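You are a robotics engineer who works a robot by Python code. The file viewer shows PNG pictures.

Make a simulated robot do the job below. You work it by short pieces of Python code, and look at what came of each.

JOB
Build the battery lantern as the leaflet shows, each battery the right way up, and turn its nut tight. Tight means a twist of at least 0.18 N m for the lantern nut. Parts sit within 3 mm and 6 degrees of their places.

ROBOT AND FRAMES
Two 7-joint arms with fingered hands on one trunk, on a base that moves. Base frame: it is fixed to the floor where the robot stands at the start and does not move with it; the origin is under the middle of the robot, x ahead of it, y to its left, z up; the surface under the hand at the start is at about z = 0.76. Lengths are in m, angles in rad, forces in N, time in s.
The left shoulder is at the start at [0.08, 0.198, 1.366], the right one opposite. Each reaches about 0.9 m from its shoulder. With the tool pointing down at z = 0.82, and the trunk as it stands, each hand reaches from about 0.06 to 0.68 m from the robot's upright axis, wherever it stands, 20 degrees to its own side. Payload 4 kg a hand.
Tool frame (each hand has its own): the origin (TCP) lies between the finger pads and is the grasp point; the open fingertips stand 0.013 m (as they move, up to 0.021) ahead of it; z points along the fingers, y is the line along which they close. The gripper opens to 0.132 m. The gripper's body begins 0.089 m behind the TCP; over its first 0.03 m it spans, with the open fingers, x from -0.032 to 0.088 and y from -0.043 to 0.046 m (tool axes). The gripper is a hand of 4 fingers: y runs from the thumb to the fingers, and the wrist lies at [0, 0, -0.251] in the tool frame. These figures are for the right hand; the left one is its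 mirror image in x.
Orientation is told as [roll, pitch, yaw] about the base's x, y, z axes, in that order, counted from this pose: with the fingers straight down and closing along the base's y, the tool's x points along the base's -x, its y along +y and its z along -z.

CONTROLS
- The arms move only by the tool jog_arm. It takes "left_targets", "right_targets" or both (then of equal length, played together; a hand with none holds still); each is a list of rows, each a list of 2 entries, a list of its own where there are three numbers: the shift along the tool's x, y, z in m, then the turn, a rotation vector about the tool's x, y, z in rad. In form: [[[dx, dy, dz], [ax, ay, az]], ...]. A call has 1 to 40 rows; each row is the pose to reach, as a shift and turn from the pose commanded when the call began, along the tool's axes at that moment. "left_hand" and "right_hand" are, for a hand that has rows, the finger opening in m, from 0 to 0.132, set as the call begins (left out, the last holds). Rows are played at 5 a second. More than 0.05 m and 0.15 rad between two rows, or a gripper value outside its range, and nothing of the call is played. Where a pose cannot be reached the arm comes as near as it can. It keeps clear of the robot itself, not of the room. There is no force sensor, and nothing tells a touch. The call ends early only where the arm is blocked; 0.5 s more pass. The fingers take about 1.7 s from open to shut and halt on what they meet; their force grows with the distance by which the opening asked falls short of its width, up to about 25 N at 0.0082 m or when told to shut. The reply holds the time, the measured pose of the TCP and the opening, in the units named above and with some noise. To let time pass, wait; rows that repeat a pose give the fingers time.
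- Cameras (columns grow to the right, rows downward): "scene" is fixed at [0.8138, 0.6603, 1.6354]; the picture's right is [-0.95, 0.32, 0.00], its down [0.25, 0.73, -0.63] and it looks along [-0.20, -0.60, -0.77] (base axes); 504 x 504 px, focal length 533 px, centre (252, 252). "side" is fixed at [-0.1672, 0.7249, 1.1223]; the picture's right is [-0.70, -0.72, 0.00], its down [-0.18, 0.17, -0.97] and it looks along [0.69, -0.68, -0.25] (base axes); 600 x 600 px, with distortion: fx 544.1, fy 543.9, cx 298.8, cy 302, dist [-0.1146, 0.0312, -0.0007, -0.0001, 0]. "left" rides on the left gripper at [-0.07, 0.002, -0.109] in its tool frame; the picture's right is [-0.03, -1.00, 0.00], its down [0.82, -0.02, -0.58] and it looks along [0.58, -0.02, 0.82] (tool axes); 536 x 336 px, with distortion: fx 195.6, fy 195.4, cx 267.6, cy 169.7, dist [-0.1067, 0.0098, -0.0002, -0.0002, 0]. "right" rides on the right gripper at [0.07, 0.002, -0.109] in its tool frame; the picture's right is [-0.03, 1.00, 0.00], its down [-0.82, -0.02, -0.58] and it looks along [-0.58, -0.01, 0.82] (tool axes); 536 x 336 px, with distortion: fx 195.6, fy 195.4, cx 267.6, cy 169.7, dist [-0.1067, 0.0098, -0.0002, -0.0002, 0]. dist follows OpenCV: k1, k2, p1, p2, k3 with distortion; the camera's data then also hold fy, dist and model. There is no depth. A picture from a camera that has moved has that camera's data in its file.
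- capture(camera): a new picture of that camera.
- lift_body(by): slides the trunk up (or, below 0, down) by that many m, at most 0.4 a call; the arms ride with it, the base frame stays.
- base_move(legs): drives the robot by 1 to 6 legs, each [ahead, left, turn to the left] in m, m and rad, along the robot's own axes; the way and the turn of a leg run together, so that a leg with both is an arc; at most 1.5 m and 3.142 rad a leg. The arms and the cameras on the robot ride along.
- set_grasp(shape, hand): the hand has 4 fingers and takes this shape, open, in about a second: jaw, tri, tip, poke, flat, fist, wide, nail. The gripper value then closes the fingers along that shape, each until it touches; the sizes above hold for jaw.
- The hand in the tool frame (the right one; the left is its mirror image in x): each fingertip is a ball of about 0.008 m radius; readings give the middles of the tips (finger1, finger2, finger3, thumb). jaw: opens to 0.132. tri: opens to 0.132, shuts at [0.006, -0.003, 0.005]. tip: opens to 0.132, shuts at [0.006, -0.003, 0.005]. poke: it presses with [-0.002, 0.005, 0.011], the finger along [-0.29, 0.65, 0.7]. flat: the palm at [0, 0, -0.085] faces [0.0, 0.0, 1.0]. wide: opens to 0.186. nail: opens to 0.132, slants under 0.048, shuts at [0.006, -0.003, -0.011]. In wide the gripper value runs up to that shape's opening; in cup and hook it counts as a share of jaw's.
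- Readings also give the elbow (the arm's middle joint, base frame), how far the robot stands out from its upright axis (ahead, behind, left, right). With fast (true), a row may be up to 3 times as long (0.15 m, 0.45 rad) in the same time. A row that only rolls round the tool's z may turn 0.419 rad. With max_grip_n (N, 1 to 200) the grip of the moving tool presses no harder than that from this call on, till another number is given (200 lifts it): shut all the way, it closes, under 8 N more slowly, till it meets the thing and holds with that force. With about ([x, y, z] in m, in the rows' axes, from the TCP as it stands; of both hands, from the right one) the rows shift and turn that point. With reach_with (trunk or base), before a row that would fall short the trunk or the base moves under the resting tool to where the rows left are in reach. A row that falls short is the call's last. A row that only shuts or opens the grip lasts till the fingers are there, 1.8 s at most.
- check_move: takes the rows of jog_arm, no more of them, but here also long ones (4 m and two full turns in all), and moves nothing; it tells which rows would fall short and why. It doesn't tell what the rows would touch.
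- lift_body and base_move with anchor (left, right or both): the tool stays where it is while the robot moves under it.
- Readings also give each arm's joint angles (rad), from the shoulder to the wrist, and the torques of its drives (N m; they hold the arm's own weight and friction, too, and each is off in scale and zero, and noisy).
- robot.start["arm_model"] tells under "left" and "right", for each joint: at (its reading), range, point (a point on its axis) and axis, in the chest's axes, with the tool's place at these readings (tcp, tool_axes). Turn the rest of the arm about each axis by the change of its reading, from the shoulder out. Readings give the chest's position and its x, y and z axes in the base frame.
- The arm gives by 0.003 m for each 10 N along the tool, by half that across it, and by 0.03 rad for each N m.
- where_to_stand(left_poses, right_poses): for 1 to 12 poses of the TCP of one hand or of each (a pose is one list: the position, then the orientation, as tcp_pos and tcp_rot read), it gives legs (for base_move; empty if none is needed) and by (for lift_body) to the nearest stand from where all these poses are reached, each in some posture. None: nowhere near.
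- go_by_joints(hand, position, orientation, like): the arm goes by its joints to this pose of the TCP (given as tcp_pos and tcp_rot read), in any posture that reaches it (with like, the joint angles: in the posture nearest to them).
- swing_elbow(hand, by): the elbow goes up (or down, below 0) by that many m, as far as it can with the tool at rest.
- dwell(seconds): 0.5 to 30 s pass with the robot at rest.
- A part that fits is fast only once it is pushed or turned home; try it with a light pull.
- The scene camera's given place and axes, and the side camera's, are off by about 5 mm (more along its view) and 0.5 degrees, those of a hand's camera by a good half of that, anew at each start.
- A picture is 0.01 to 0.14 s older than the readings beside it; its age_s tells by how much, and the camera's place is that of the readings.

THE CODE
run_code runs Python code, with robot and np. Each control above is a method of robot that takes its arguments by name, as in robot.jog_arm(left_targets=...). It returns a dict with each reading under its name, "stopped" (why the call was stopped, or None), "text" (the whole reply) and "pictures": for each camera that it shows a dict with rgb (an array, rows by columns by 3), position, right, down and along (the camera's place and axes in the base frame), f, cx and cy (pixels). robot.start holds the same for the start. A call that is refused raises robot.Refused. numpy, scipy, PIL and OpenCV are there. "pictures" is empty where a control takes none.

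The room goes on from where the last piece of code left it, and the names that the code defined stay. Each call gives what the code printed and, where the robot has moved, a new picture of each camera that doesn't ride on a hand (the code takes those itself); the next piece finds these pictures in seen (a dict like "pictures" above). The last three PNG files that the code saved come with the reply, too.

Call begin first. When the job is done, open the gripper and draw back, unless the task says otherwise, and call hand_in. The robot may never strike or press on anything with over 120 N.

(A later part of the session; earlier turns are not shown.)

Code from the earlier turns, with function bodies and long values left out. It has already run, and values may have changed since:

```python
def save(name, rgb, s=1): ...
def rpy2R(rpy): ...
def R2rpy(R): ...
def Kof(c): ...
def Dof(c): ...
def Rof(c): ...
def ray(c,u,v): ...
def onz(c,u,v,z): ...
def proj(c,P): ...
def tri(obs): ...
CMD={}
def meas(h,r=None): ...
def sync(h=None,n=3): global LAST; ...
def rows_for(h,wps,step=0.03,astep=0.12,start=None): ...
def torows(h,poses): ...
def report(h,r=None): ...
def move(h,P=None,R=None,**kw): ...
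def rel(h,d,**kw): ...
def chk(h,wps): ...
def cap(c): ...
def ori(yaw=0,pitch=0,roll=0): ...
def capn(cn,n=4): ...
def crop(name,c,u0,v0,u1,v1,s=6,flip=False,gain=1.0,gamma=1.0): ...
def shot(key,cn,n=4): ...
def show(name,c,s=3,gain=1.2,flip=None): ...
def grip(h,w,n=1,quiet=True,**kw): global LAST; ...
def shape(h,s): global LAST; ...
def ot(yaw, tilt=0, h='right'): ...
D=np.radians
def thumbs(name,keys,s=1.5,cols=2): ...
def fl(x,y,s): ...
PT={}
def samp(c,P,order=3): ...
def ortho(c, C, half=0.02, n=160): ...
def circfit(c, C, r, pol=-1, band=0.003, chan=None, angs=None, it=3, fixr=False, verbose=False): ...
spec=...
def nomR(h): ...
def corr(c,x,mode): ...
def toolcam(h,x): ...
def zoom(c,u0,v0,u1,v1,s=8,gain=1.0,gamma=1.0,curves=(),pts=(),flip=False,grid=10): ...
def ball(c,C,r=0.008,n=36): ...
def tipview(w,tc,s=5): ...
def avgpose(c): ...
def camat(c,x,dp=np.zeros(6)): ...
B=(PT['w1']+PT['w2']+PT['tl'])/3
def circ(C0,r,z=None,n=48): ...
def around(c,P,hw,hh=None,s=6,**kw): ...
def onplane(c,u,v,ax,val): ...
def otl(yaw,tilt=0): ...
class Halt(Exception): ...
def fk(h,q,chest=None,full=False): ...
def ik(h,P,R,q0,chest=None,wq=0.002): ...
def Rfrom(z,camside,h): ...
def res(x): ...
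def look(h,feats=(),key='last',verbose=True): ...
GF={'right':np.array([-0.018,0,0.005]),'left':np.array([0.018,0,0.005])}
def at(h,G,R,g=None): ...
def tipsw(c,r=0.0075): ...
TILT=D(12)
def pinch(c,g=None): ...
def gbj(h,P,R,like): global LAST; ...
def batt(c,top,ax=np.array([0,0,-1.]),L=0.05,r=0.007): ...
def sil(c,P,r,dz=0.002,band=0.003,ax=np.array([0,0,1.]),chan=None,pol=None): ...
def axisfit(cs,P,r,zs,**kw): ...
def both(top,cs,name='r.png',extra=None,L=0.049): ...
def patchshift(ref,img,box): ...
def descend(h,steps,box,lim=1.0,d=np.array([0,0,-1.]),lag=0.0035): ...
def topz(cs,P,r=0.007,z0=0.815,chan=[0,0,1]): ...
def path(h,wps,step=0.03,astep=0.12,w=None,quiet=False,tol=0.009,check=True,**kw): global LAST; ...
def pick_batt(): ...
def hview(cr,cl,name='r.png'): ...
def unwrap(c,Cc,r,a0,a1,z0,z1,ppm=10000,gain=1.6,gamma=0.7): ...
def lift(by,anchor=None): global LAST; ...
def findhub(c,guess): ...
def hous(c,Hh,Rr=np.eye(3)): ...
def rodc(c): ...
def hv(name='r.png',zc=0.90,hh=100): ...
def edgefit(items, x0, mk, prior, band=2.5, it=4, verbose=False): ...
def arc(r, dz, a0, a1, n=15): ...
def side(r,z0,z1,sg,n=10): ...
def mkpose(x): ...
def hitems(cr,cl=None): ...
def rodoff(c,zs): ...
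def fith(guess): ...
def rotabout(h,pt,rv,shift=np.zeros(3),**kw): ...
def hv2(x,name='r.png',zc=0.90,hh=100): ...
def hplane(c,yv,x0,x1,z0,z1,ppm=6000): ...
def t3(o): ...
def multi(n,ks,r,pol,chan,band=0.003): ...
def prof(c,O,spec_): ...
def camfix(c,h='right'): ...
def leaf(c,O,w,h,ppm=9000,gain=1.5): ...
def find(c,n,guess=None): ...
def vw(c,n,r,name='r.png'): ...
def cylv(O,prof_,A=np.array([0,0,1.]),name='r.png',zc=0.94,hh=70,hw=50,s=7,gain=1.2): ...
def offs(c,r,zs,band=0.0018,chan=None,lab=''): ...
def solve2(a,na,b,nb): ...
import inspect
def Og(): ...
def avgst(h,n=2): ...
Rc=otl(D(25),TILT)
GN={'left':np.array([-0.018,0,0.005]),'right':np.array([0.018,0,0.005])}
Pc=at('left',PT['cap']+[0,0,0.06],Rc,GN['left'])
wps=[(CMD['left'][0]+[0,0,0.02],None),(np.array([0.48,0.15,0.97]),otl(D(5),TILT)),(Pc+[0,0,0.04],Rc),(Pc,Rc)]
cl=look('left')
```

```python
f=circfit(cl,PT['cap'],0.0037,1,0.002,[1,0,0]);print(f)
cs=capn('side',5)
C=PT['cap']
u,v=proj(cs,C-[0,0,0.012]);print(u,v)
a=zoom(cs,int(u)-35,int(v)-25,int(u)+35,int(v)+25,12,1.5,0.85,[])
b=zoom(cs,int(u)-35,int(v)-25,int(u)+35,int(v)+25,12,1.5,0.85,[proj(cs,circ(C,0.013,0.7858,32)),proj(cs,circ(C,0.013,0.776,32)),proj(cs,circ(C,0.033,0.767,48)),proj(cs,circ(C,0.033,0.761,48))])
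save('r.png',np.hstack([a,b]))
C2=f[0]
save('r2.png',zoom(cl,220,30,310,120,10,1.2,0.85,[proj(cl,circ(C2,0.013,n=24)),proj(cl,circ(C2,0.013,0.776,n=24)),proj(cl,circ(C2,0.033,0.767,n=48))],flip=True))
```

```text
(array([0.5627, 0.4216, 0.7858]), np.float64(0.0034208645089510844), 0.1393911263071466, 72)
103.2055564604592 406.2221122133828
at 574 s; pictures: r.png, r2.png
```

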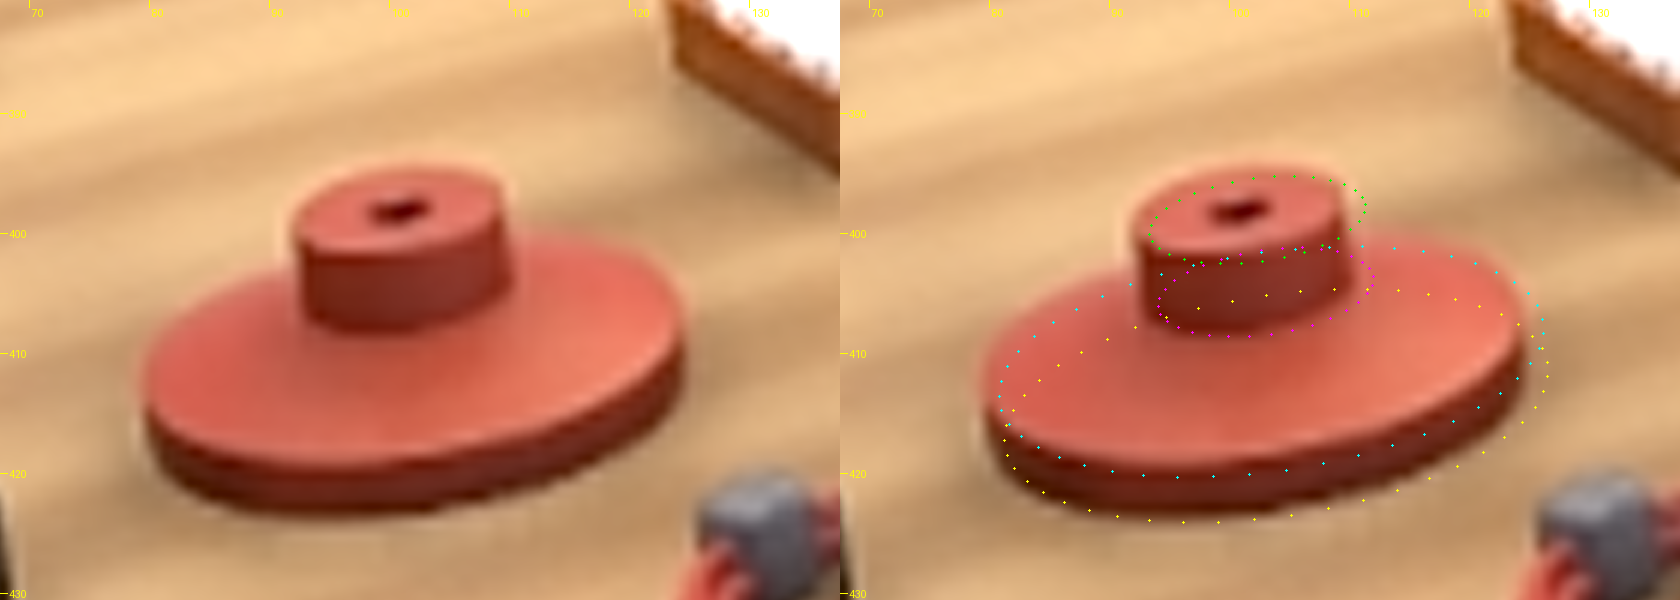

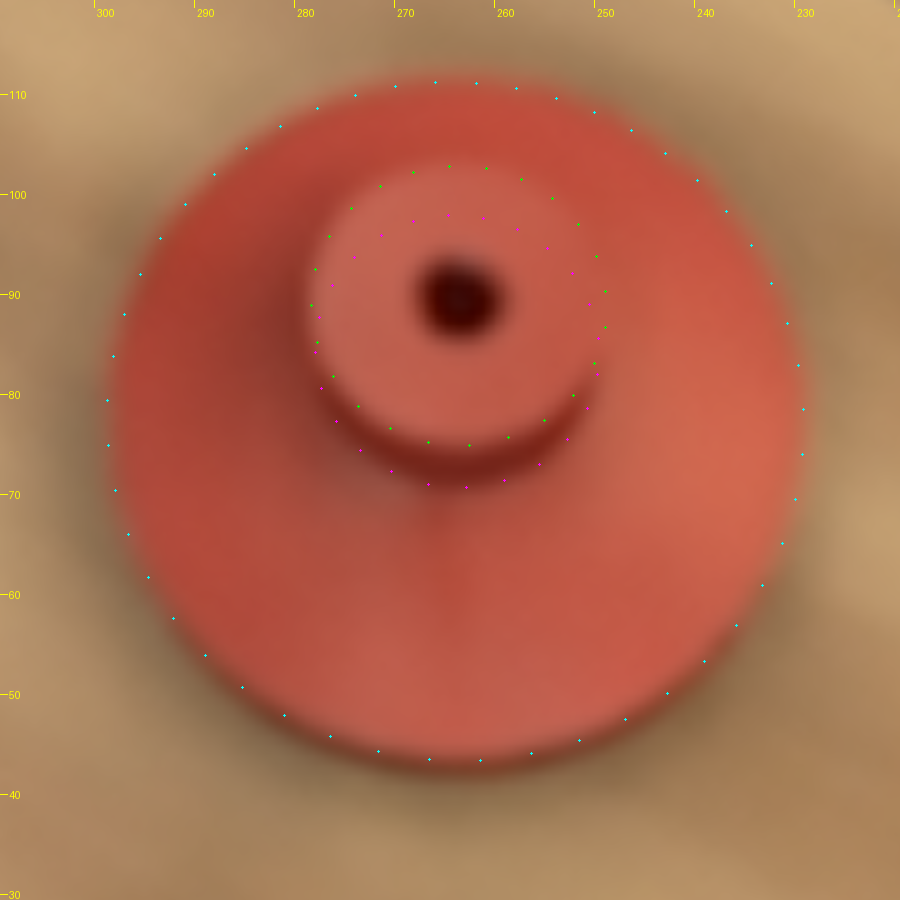

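```python
PT['cap']=f[0].copy();spec['cap']=(0.0035,1,[1,0,0])
G=np.array([PT['cap'][0],PT['cap'][1],0.7822])
move('left',at('left',G+[0,0,0.016],Rc,GN['left']),Rc,step=0.015,w=0.046)
cl=look('left')
p=find(cl,'cap'); pn=pinch(cl,GN['left']); print('pinch',pn,'hub',p, (pn-p)*1e3)
print(np.array(cl['tips']).round(4))
save('r.png',zoom(cl,190,50,340,200,6,1.2,0.85,tipsw(cl)+[proj(cl,circ(p,0.013,n=24)),proj(cl,circ(p,0.033,0.767,n=48))],flip=True))
```

```text
[left] t=575.6 pos [0.5771 0.4287 0.8094] rot [-0.002  0.211 -2.702] err(mm) [-0.6  0.1  2.6] rerr [ 0.002 -0.001  0.004] w 0.0455 stopped None
  pose-cmd [-0.9 -0.1  2.5] [ 2.1 -2.5  3.6]
  cap [0.5619 0.4212 0.7858] 3.4 0.15 72 d [-0.8 -0.4]
pinch [0.5619 0.4215 0.8007] hub [0.5619 0.4212 0.7858] [-0.0257  0.2743 14.8958]
[[-0.0185  0.0309  0.0046]
 [ 0.0184  0.0313  0.0053]
 [ 0.0182 -0.0307  0.0044]
 [-0.0179 -0.0309  0.0052]]
at 576 s; pictures: scene, side, r.png
```

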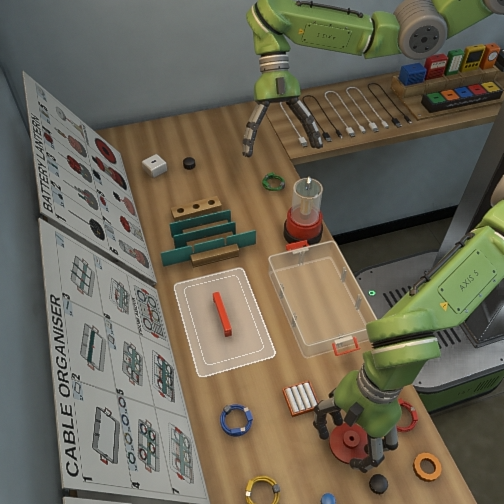

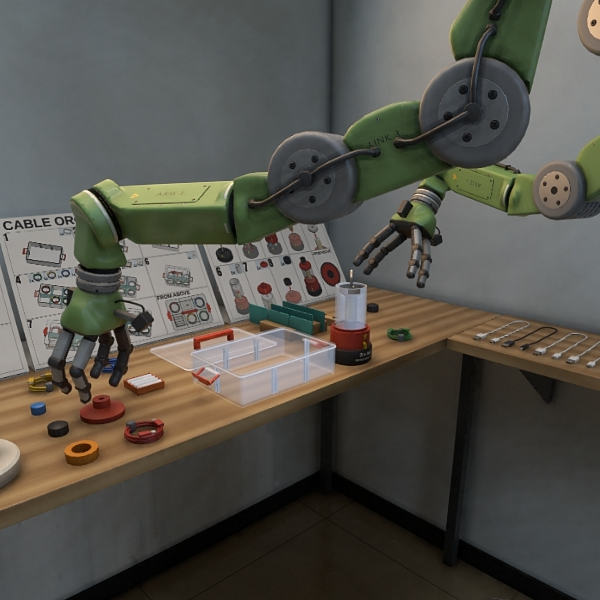

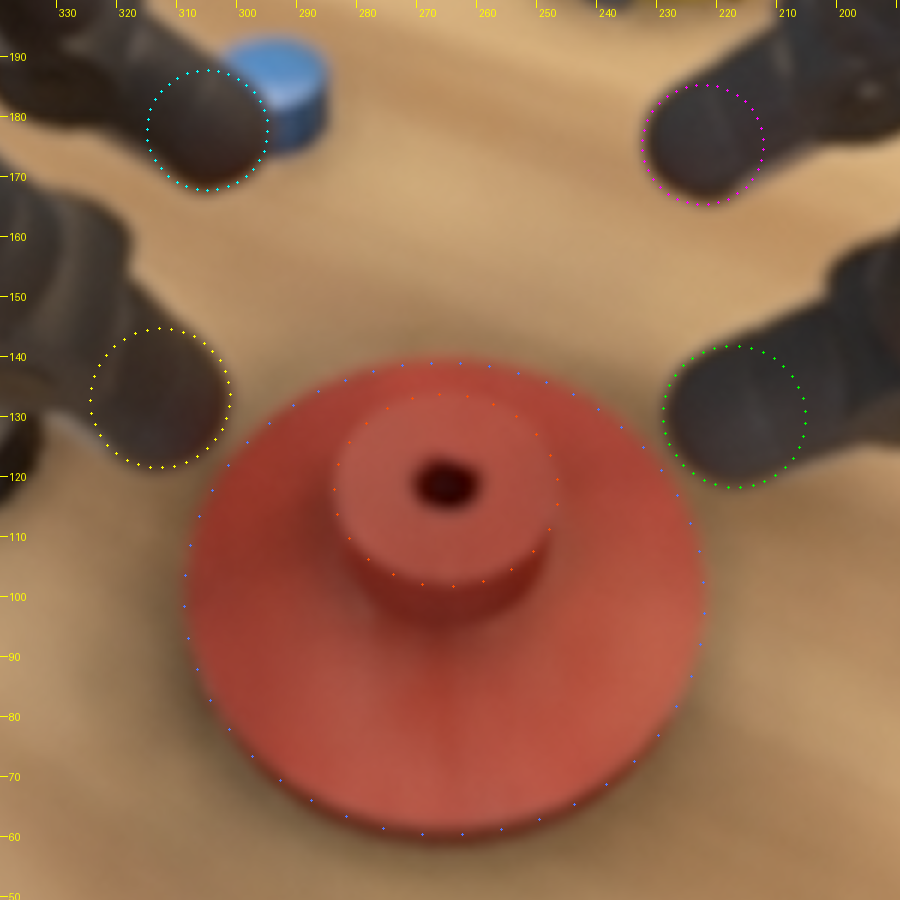

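```python
rel('left',[0,-0.0002,-0.0182],step=0.006)
cl=look('left')
p=find(cl,'cap'); pn=pinch(cl,GN['left']); print('pinch',pn,'hub',p, (pn-p)*1e3)
dz=0.7821-pn[2]
d=np.array([p[0]-pn[0],p[1]-pn[1],dz]);print(d)
if np.linalg.norm(d)<0.003:
    rel('left',d,quiet=True,check=False)
    grip('left',0.0,6,quiet=False,max_grip_n=6)
    grip('left',0.0,4,quiet=False,max_grip_n=11)
cl=look('left')
p=find(cl,'cap'); pn=pinch(cl,GN['left']); print('pinch',pn,'hub',p, (pn-p)*1e3)
save('r.png',zoom(cl,190,50,340,200,6,1.2,0.85,tipsw(cl)+[proj(cl,circ(p,0.013,n=24)),proj(cl,circ(p,0.033,0.767,n=48))],flip=True))
```

```text
[left] t=577.2 pos [0.5763 0.4295 0.7918] rot [-0.002  0.213 -2.702] err(mm) [-1.4  1.1  3.2] rerr [ 0.003 -0.002  0.004] w 0.0456 stopped None
  pose-cmd [-1.4  1.1  3.1] [ 2.4 -3.   3.6]
  cap [0.5616 0.4224 0.7858] 3.5 0.2 72 d [-1.   0.7]
pinch [0.5613 0.4225 0.783 ] hub [0.5616 0.4224 0.7858] [-0.3181  0.182  -2.7635]
[ 0.0003 -0.0002 -0.0009]
left w 0.0151 [[-0.0182, 0.0151, 0.0058], [0.0182, 0.0049, 0.0039], [0.0181, -0.0069, 0.0047], [-0.0177, -0.0211, 0.0051]] None
left w 0.015 [[-0.0181, 0.0138, 0.0057], [0.0182, 0.0049, 0.0039], [0.0181, -0.0058, 0.0042], [-0.0177, -0.0211, 0.0051]] None
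  pose-cmd [-0.2 -0.   4.2] [-1.8 -2.5  4.4]
  cap [0.5611 0.4242 0.7858] 3.4 0.06 72 d [-1.5  2.6]
pinch [0.5628 0.4212 0.7833] hub [0.5611 0.4242 0.7858] [ 1.6726 -3.0482 -2.4892]
at 582 s; pictures: scene, side, r.png
```

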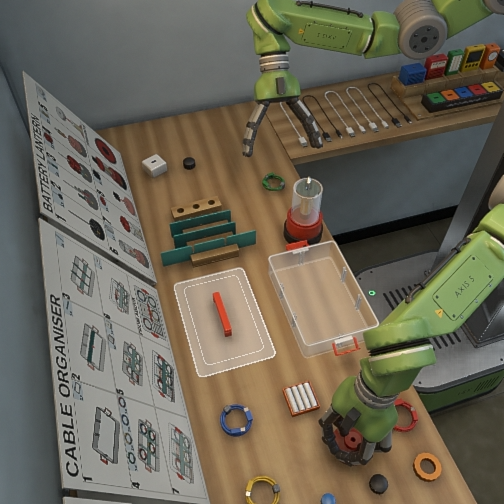

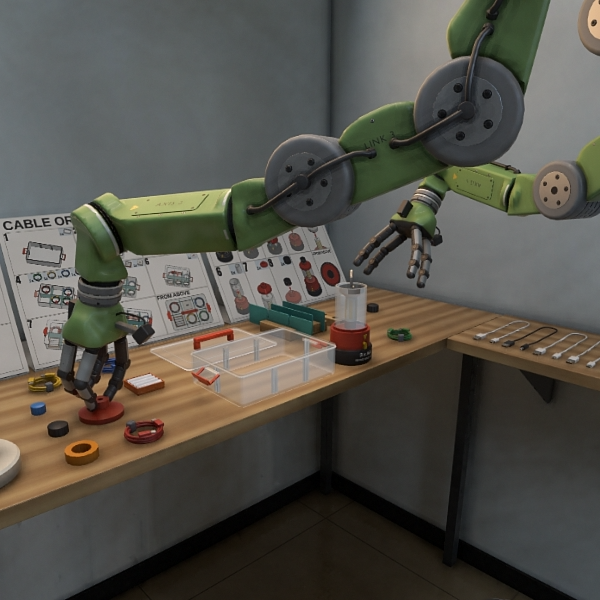

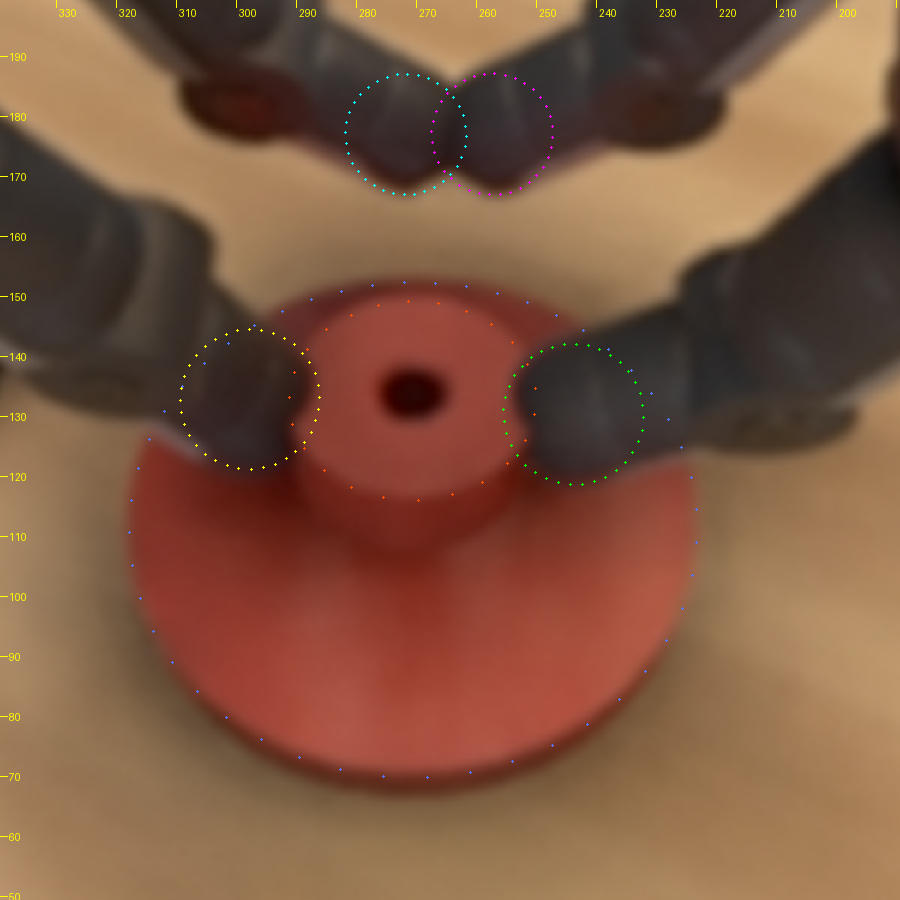

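```python
ref=cl['rgb']
P,R=cl['pose']; gC=R.T@(p-P); aC=R.T@np.array([0,0,1.]); print(gC,aC)
rel('left',[0,0,0.012],step=0.003,quiet=True)
rel('left',[0,0,0.04],step=0.01)
cl=look('left');P,R=cl['pose'];O=P+R@gC;print(O, np.array(cl['tips']).round(4))
save('r.png',zoom(cl,190,50,340,200,6,1.2,0.85,tipsw(cl)+[proj(cl,circ(O,0.013,n=24)),proj(cl,circ(O,0.033,O[2]-0.0188,n=48)),proj(cl,circ(O,0.0035,n=12))],flip=True))
cs=capn('side',4);u,v=proj(cs,O)
save('r2.png',zoom(cs,int(u)-40,int(v)-30,int(u)+40,int(v)+30,11,1.5,0.85,[proj(cs,circ(O,0.033,O[2]-0.0188,48))]))
```

```text
[-0.0177 -0.0035  0.0025] [ 0.2094  0.0027 -0.9778]
[left] t=584.1 pos [0.5766 0.4273 0.8426] rot [ 0.001  0.214 -2.702] err(mm) [-1.4 -1.   2.9] rerr [ 0.001 -0.005  0.003] w 0.0148 stopped None
  pose-cmd [-1.2  0.3  3. ] [ 1.2 -4.4  2.8]
[0.5601 0.4245 0.8366] [[-0.0181  0.0138  0.0057]
 [ 0.0182  0.0049  0.0039]
 [ 0.0181 -0.0058  0.0042]
 [-0.0177 -0.0211  0.0051]]
at 585 s; pictures: scene, side, r.png, r2.png
```

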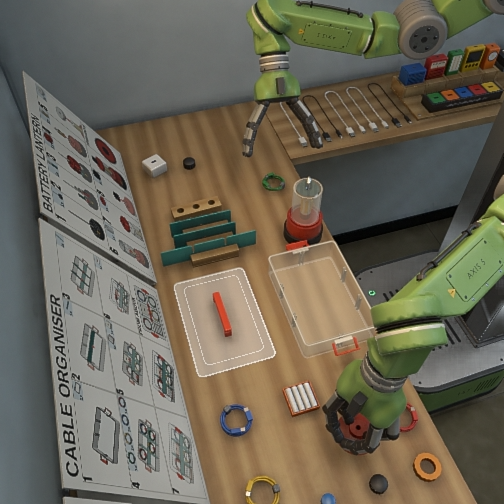

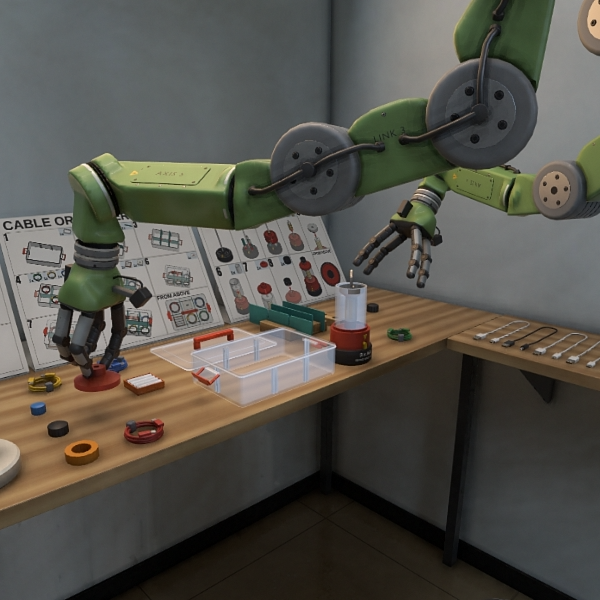

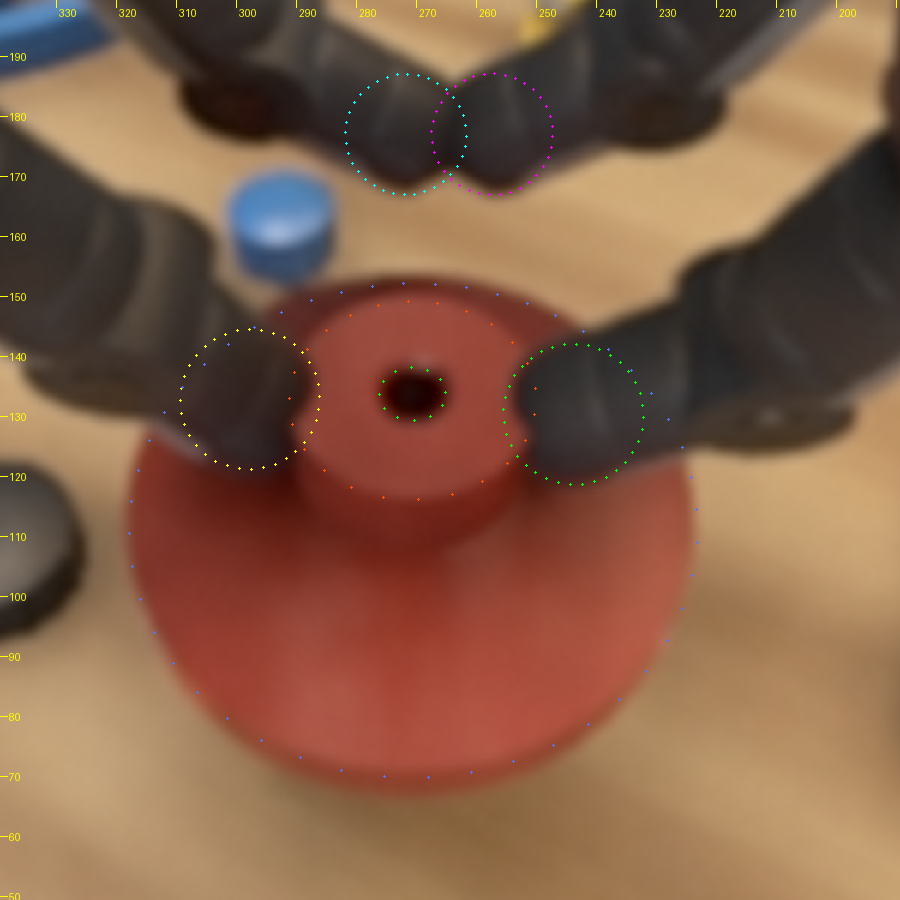

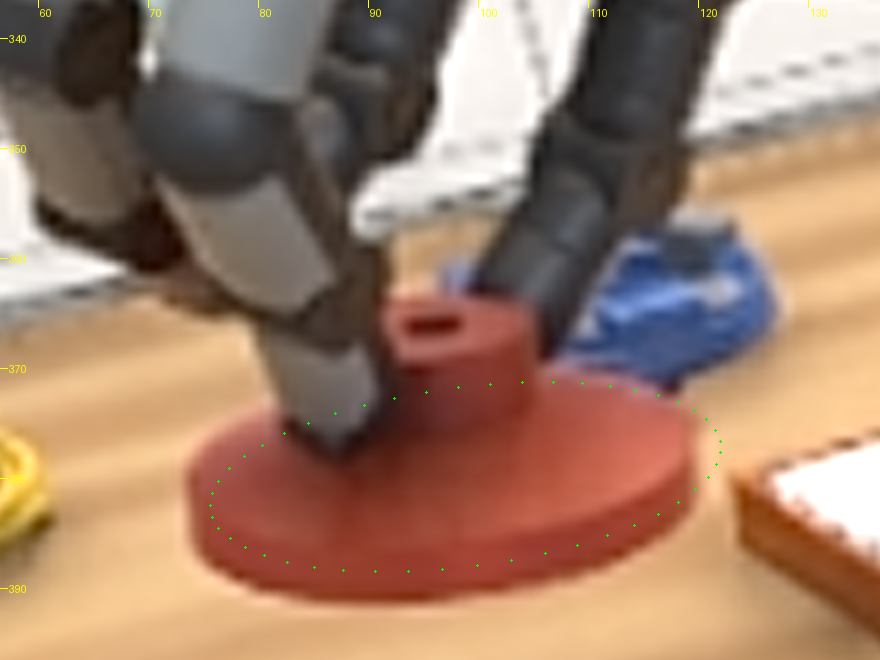

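```python
Rp=otl(D(-15),TILT)
Pp=at('left',[B[0],B[1],0.9315+0.025+0.02],Rp,gC)
wps=[(CMD['left'][0]+[-0.02,-0.02,0.11],None),(np.array([0.50,0.15,1.0]),otl(D(5),TILT)),(Pp+[0,0.02,0.015],Rp),(Pp,Rp)]
path('left',wps,step=0.025)
cr=look('right'); cl=look('left');P,R=cl['pose'];O=P+R@gC;print(O,R@aC)
CP=[(0.013,0),(0.0035,0),(0.033,-0.0188),(0.033,-0.0248)]
cylv(O,CP,zc=0.93,hh=70,hw=60,s=7)
```

```text
[left] t=590.6 pos [ 0.4785 -0.031   0.9859] rot [-0.005  0.217  2.887] err(mm) [0.6 1.7 3.3] rerr [ 0.003 -0.009  0.008] w 0.0134 stopped None
  pose-cmd [ 0.5 -0.3  1. ] [ 0.5 -0.5 -2.9]
  pose-cmd [1.2 0.6 2.7] [ 2.5 -8.3  6.5]
[ 0.4638 -0.0245  0.9791] [-0.0074 -0.0055  1.    ]
at 592 s; pictures: scene, side, r.png
```

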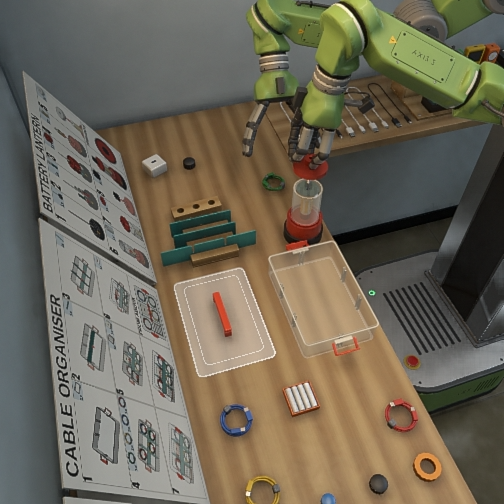

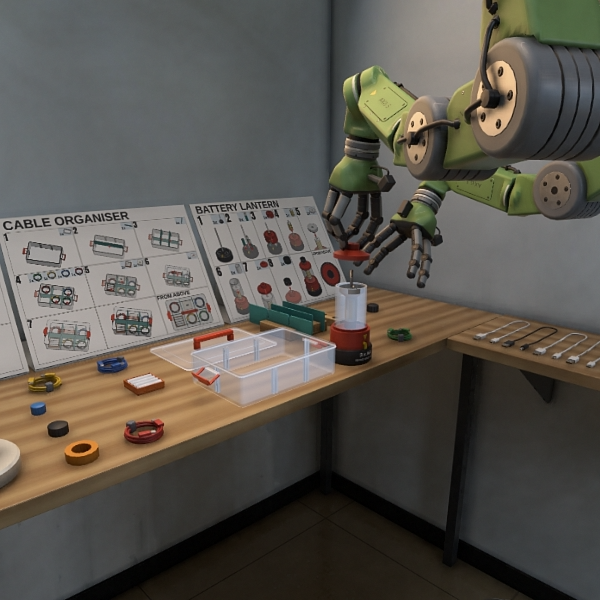

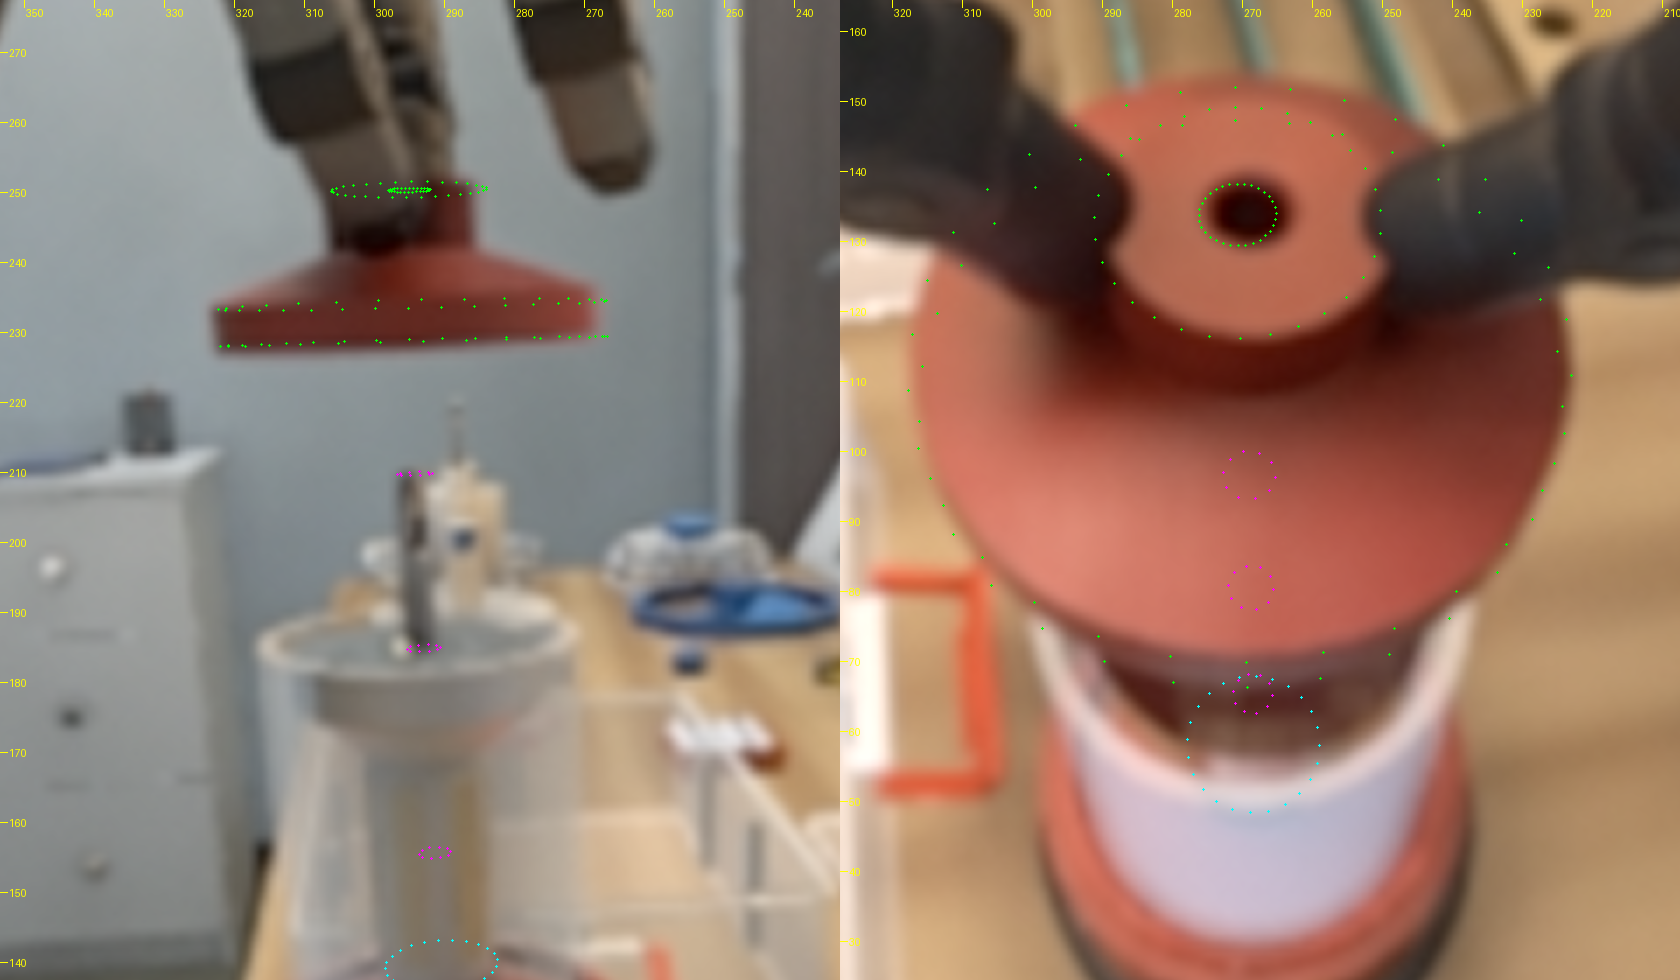

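```python
print(np.array(cl['tips']).round(4))
```

```text
[[-0.0179  0.0132  0.0064]
 [ 0.0182  0.0049  0.0039]
 [ 0.0181 -0.0058  0.0042]
 [-0.0182 -0.0199  0.0053]]
at 592 s; pictures: none, as the robot has not moved
```

```python
def mk5(x):
    A=np.array([x[3],x[4],1.]);return np.array(x[:3]),A/np.linalg.norm(A)
def fitcap(O0,A0=(0,0)):
    items=[(cl,arc(0.0035,0,0,340,18),None),(cl,arc(0.013,0,-50,50,11),None),(cl,arc(0.033,-0.0188,50,85,8),None),(cl,arc(0.033,-0.0188,-85,-50,8),None),(cl,arc(0.033,-0.0188,-40,40,9),None),
           (cr,arc(0.033,-0.0255,-65,65,15),None),(cr,side(0.033,-0.0245,-0.0198,1,5),None),(cr,side(0.033,-0.0245,-0.0198,-1,5),None),(cr,side(0.013,-0.008,-0.002,1,5),None),(cr,side(0.013,-0.008,-0.002,-1,5),None)]
    x=edgefit(items,[*O0,*A0],mk5,np.array([.002,.002,.002,.04,.04]),band=2.2,verbose=True)
    O,A=mk5(x);print('top',O,'tilt',np.round(A[:2],3),'bottom-B mm',np.round((O-A*0.025-B)[:2]*1e3,2));return O,A
O,A=fitcap(O)
P,R=cl['pose'];gC=R.T@(O-P);aC=R.T@A
bot=O-A*0.025
rel('left',[B[0]-bot[0],B[1]-bot[1],0.9315+0.004-bot[2]],step=0.008,quiet=True)
cr=look('right'); cl=look('left');P,R=cl['pose'];O=P+R@gC;A=R@aC;print(np.array(cl['tips']).round(4))
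O,A=fitcap(O,A[:2])
print('rod',[np.round(np.array(sil(cr,[B[0],B[1],z],0.003,band=0.0012)[:2])*1e3,2) for z in (0.912,0.92,0.927)])
print('cap in right',np.round(np.array(sil(cr,[B[0],B[1],O[2]-0.022],0.033,dz=0.0015)[:2])*1e3,2))
print('globe in left',circfit(cl,[B[0],B[1],0.9015],0.029,-1,0.002,[0,0,1],angs=np.linspace(110,220,30),fixr=True))
cylv(O,CP,A,zc=0.93,hh=60,hw=60,s=7)
```

```text
res [(0.39, 18), (0.04, 11), (-0.52, 8), (-0.22, 8), (-0.81, 8), (-0.01, 15), (None, 0), (-0.86, 5), (-1.58, 2), (-0.89, 5)]
top [ 0.4632 -0.0255  0.9801] tilt [-0.027 -0.037] bottom-B mm [1.33 0.44]
  pose-cmd [ 0.4 -0.3  1. ] [ 0.4 -0.6 -2.9]
  pose-cmd [0.9 0.1 2.1] [ 2.5 -8.6  7.2]
[[-0.0179  0.0132  0.0064]
 [ 0.0182  0.0049  0.0039]
 [ 0.0181 -0.0058  0.0042]
 [-0.0182 -0.0199  0.0053]]
   res [(0.26, 18), (0.0, 11), (0.05, 8), (0.16, 8), (-0.23, 7), (0.09, 15), (None, 0), (-1.19, 5), (None, 0), (-0.89, 3)]
top [ 0.4621 -0.0266  0.9591] tilt [-0.046 -0.04 ] bottom-B mm [ 0.67 -0.61]
rod [array([0.63, 2.63]), array([0.64, 2.17]), array([0.61, 2.28])]
cap in right [ 1.82 32.43]
globe in left (array([ 0.4637, -0.0256,  0.9015]), 0.029, 0.1514452252655077, 29)
at 594 s; pictures: scene, side, r.png
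```

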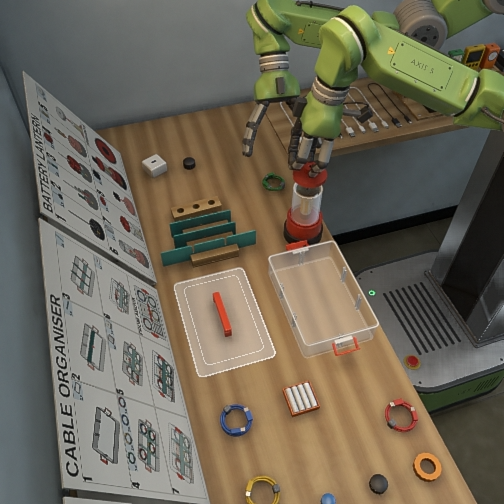

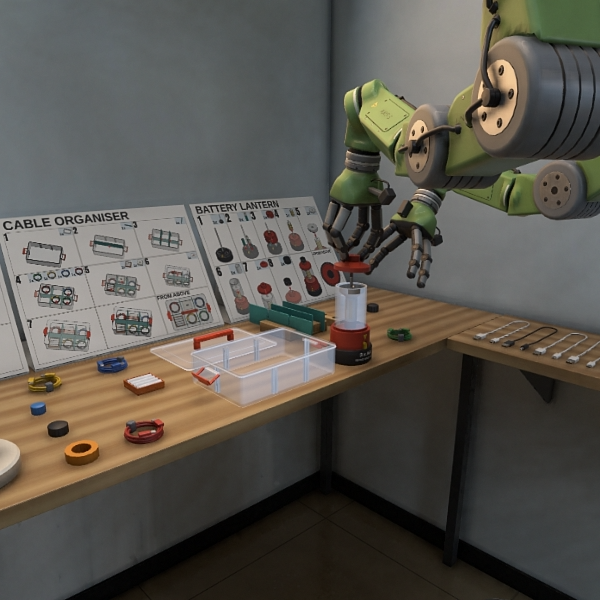

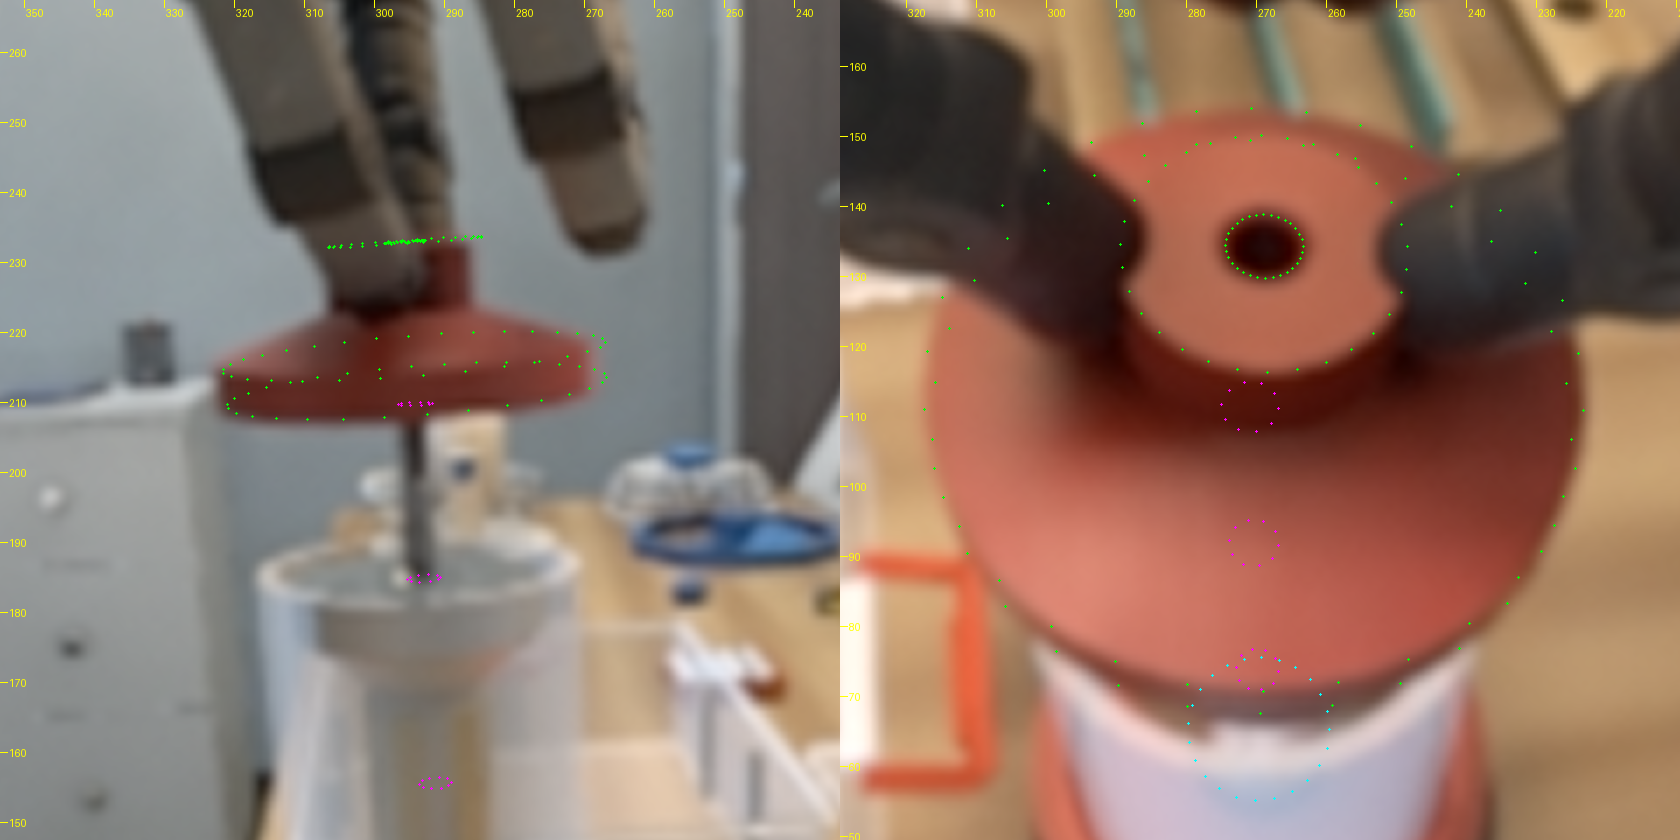

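```python
bot=O-A*0.025
rotabout('left',bot,[-0.03,0,0],shift=np.array([0.0011,0,0.001]),quiet=True)
cr=look('right'); cl=look('left');P,R=cl['pose'];O=P+R@gC;A=R@aC;print(np.array(cl['tips']).round(4))
def capL(O0,A0):
    items=[(cl,arc(0.0035,0,0,340,18),None),(cl,arc(0.013,0,-50,50,11),None),(cl,arc(0.033,-0.0188,50,85,8),None),(cl,arc(0.033,-0.0188,-85,-50,8),None),(cl,arc(0.033,-0.0188,-40,40,9),None),(cl,arc(0.033,-0.0188,150,210,9),None),(cl,arc(0.013,-0.0103,-40,40,9),None)]
    x=edgefit(items,[*O0,*A0],mk5,np.array([.002,.002,.0007,.04,.04]),band=1.8,verbose=True)
    O,A=mk5(x);print('L top',O,'tilt',np.round(A[:2],3),'bottom-B mm',np.round((O-A*0.025-B)[:2]*1e3,2));return O,A
def rep():
    print('rod',[np.round(np.array(sil(cr,[B[0],B[1],z],0.003,band=0.0012)[:2])*1e3,2) for z in (0.908,0.912,0.918)])
    print('globe in right',[np.round(np.array(sil(cr,[B[0],B[1],z],0.029,band=0.002)[:2])*1e3,2) for z in (0.88,0.895)])
    print('cap in right',np.round(np.array(sil(cr,[B[0],B[1],O[2]-0.022],0.033,dz=0.0015)[:2])*1e3,2))
    print('globe in left',circfit(cl,[B[0],B[1],0.9015],0.029,-1,0.002,[0,0,1],angs=np.linspace(110,220,30),fixr=True))
O,A=capL(O,A[:2]);rep()
cylv(O,CP,A,zc=0.93,hh=60,hw=60,s=7)
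```

```text
pose-cmd [ 0.4 -0.3  1. ] [ 0.4 -0.5 -2.9]
  pose-cmd [ 2.  -0.6  1.9] [ 4.4 -6.1  5.7]
[[-0.0179  0.0132  0.0064]
 [ 0.0182  0.0049  0.0039]
 [ 0.0181 -0.0058  0.0042]
 [-0.0182 -0.0199  0.0053]]
   res [(0.27, 18), (0.0, 11), (0.03, 8), (0.04, 8), (-0.3, 7), (-0.01, 9), (0.23, 6)]
L top [ 0.4643 -0.0265  0.96  ] tilt [-0.042 -0.01 ] bottom-B mm [ 2.74 -1.25]
rod [array([0.69, 2.78]), array([0.64, 2.74]), array([0.79, 2.42])]
globe in right [array([ 0.82, 29.26]), array([ 1.42, 28.74])]
cap in right [ 0.54 32.35]
globe in left (array([ 0.4643, -0.0258,  0.9015]), 0.029, 0.1395244323368107, 29)
at 595 s; pictures: scene, side, r.png
```

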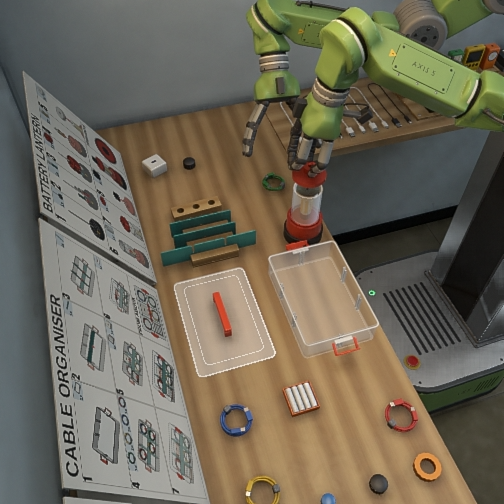

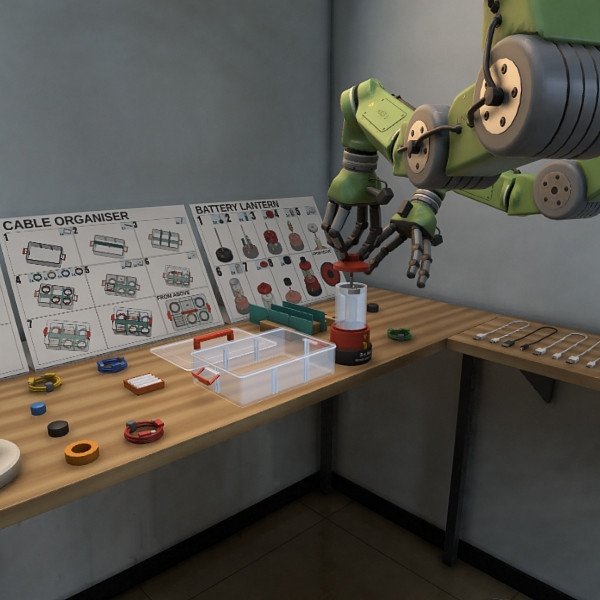

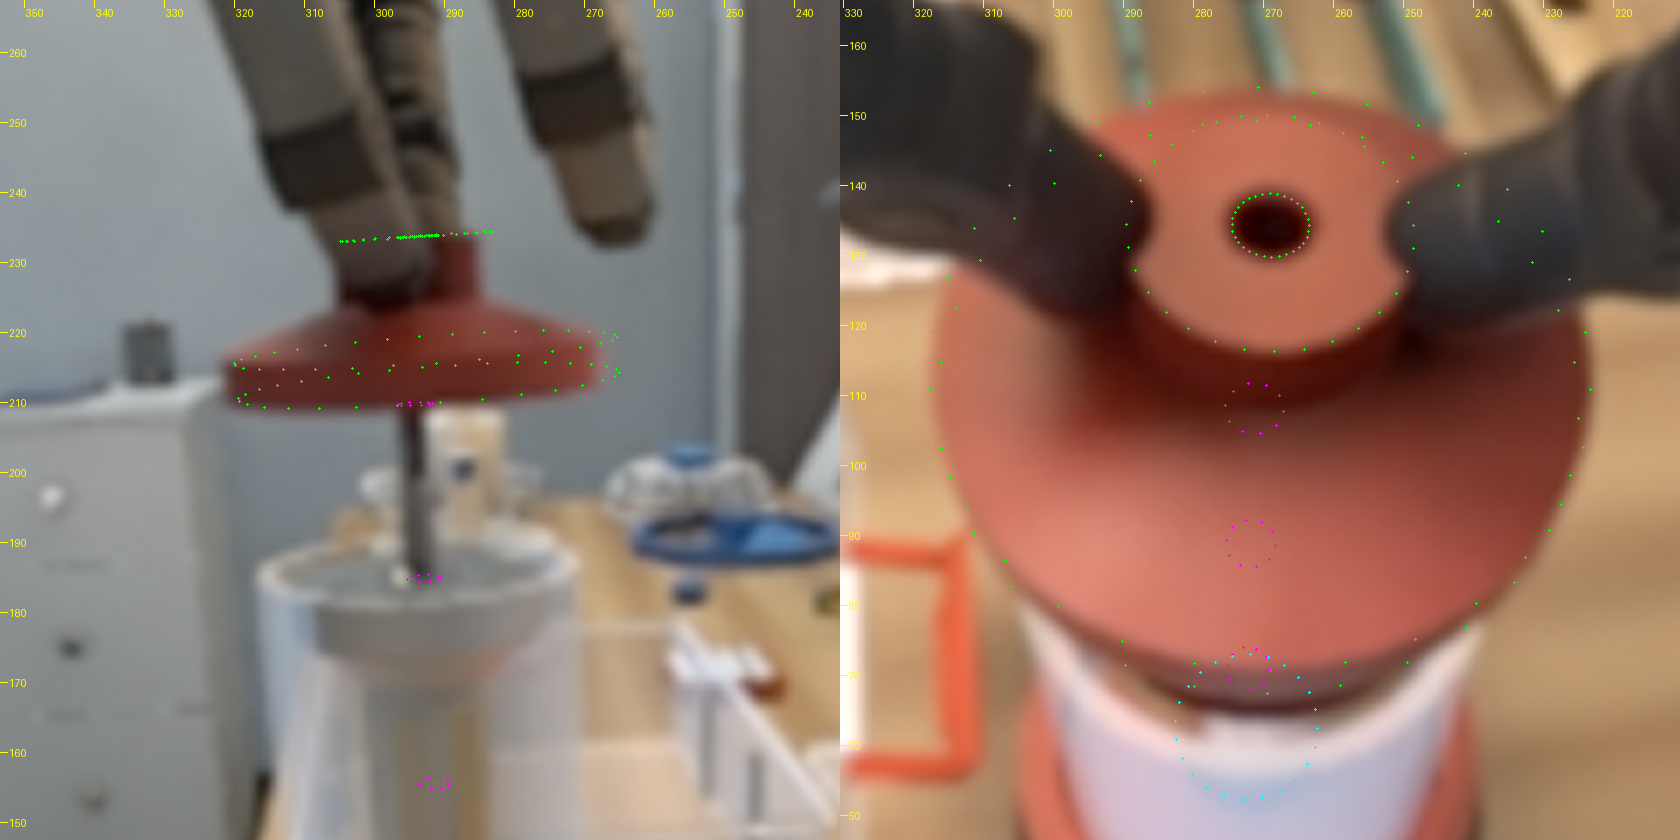

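```python
rel('left',[-0.0001,0.0002,0],quiet=True,check=False)
ok=descend('left',[0.002,0.002,0.002,0.002,0.003,0.003],(258,115,282,146),lim=0.8)
cr=look('right'); cl=look('left');P,R=cl['pose'];O=P+R@gC;A=R@aC;print(O,np.array(cl['tips']).round(4))
cylv(O,CP,A,zc=0.92,hh=60,hw=60,s=7)
```

```text
z 0.9622 lag [-0.2  1.3 -0.8] shift [0. 0.] 1.0 dtq [-0.  -0.3  0.2  0.1 -0.   0. ]
z 0.9602 lag [-1.1  0.1 -2.1] shift [0. 0.] 1.0 dtq [-0.2  0.5 -0.1 -0.3 -0.1  0.1]
z 0.9582 lag [-2.   0.6 -1. ] shift [0. 0.] 1.0 dtq [-0.1 -0.1  0.1  0.1 -0.   0.1]
z 0.9562 lag [-1.5  1.  -1.5] shift [0. 0.] 1.0 dtq [ 0.  -0.2  0.1  0.1 -0.   0.1]
z 0.9532 lag [-1.8  1.6 -2.8] shift [1.25 0.  ] 1.0 dtq [-0.2  0.5  0.1 -0.3 -0.1  0. ]
  stop
  pose-cmd [ 0.4 -0.2  1. ] [ 0.5 -0.5 -2.9]
  pose-cmd [0.2 0.4 0.1] [ 6.5 -5.1  4.9]
[ 0.4618 -0.0251  0.9479] [[-0.0181  0.0134  0.0054]
 [ 0.0182  0.0049  0.0039]
 [ 0.0181 -0.0058  0.0042]
 [-0.0177 -0.0209  0.0046]]
at 599 s; pictures: scene, side, r.png
```

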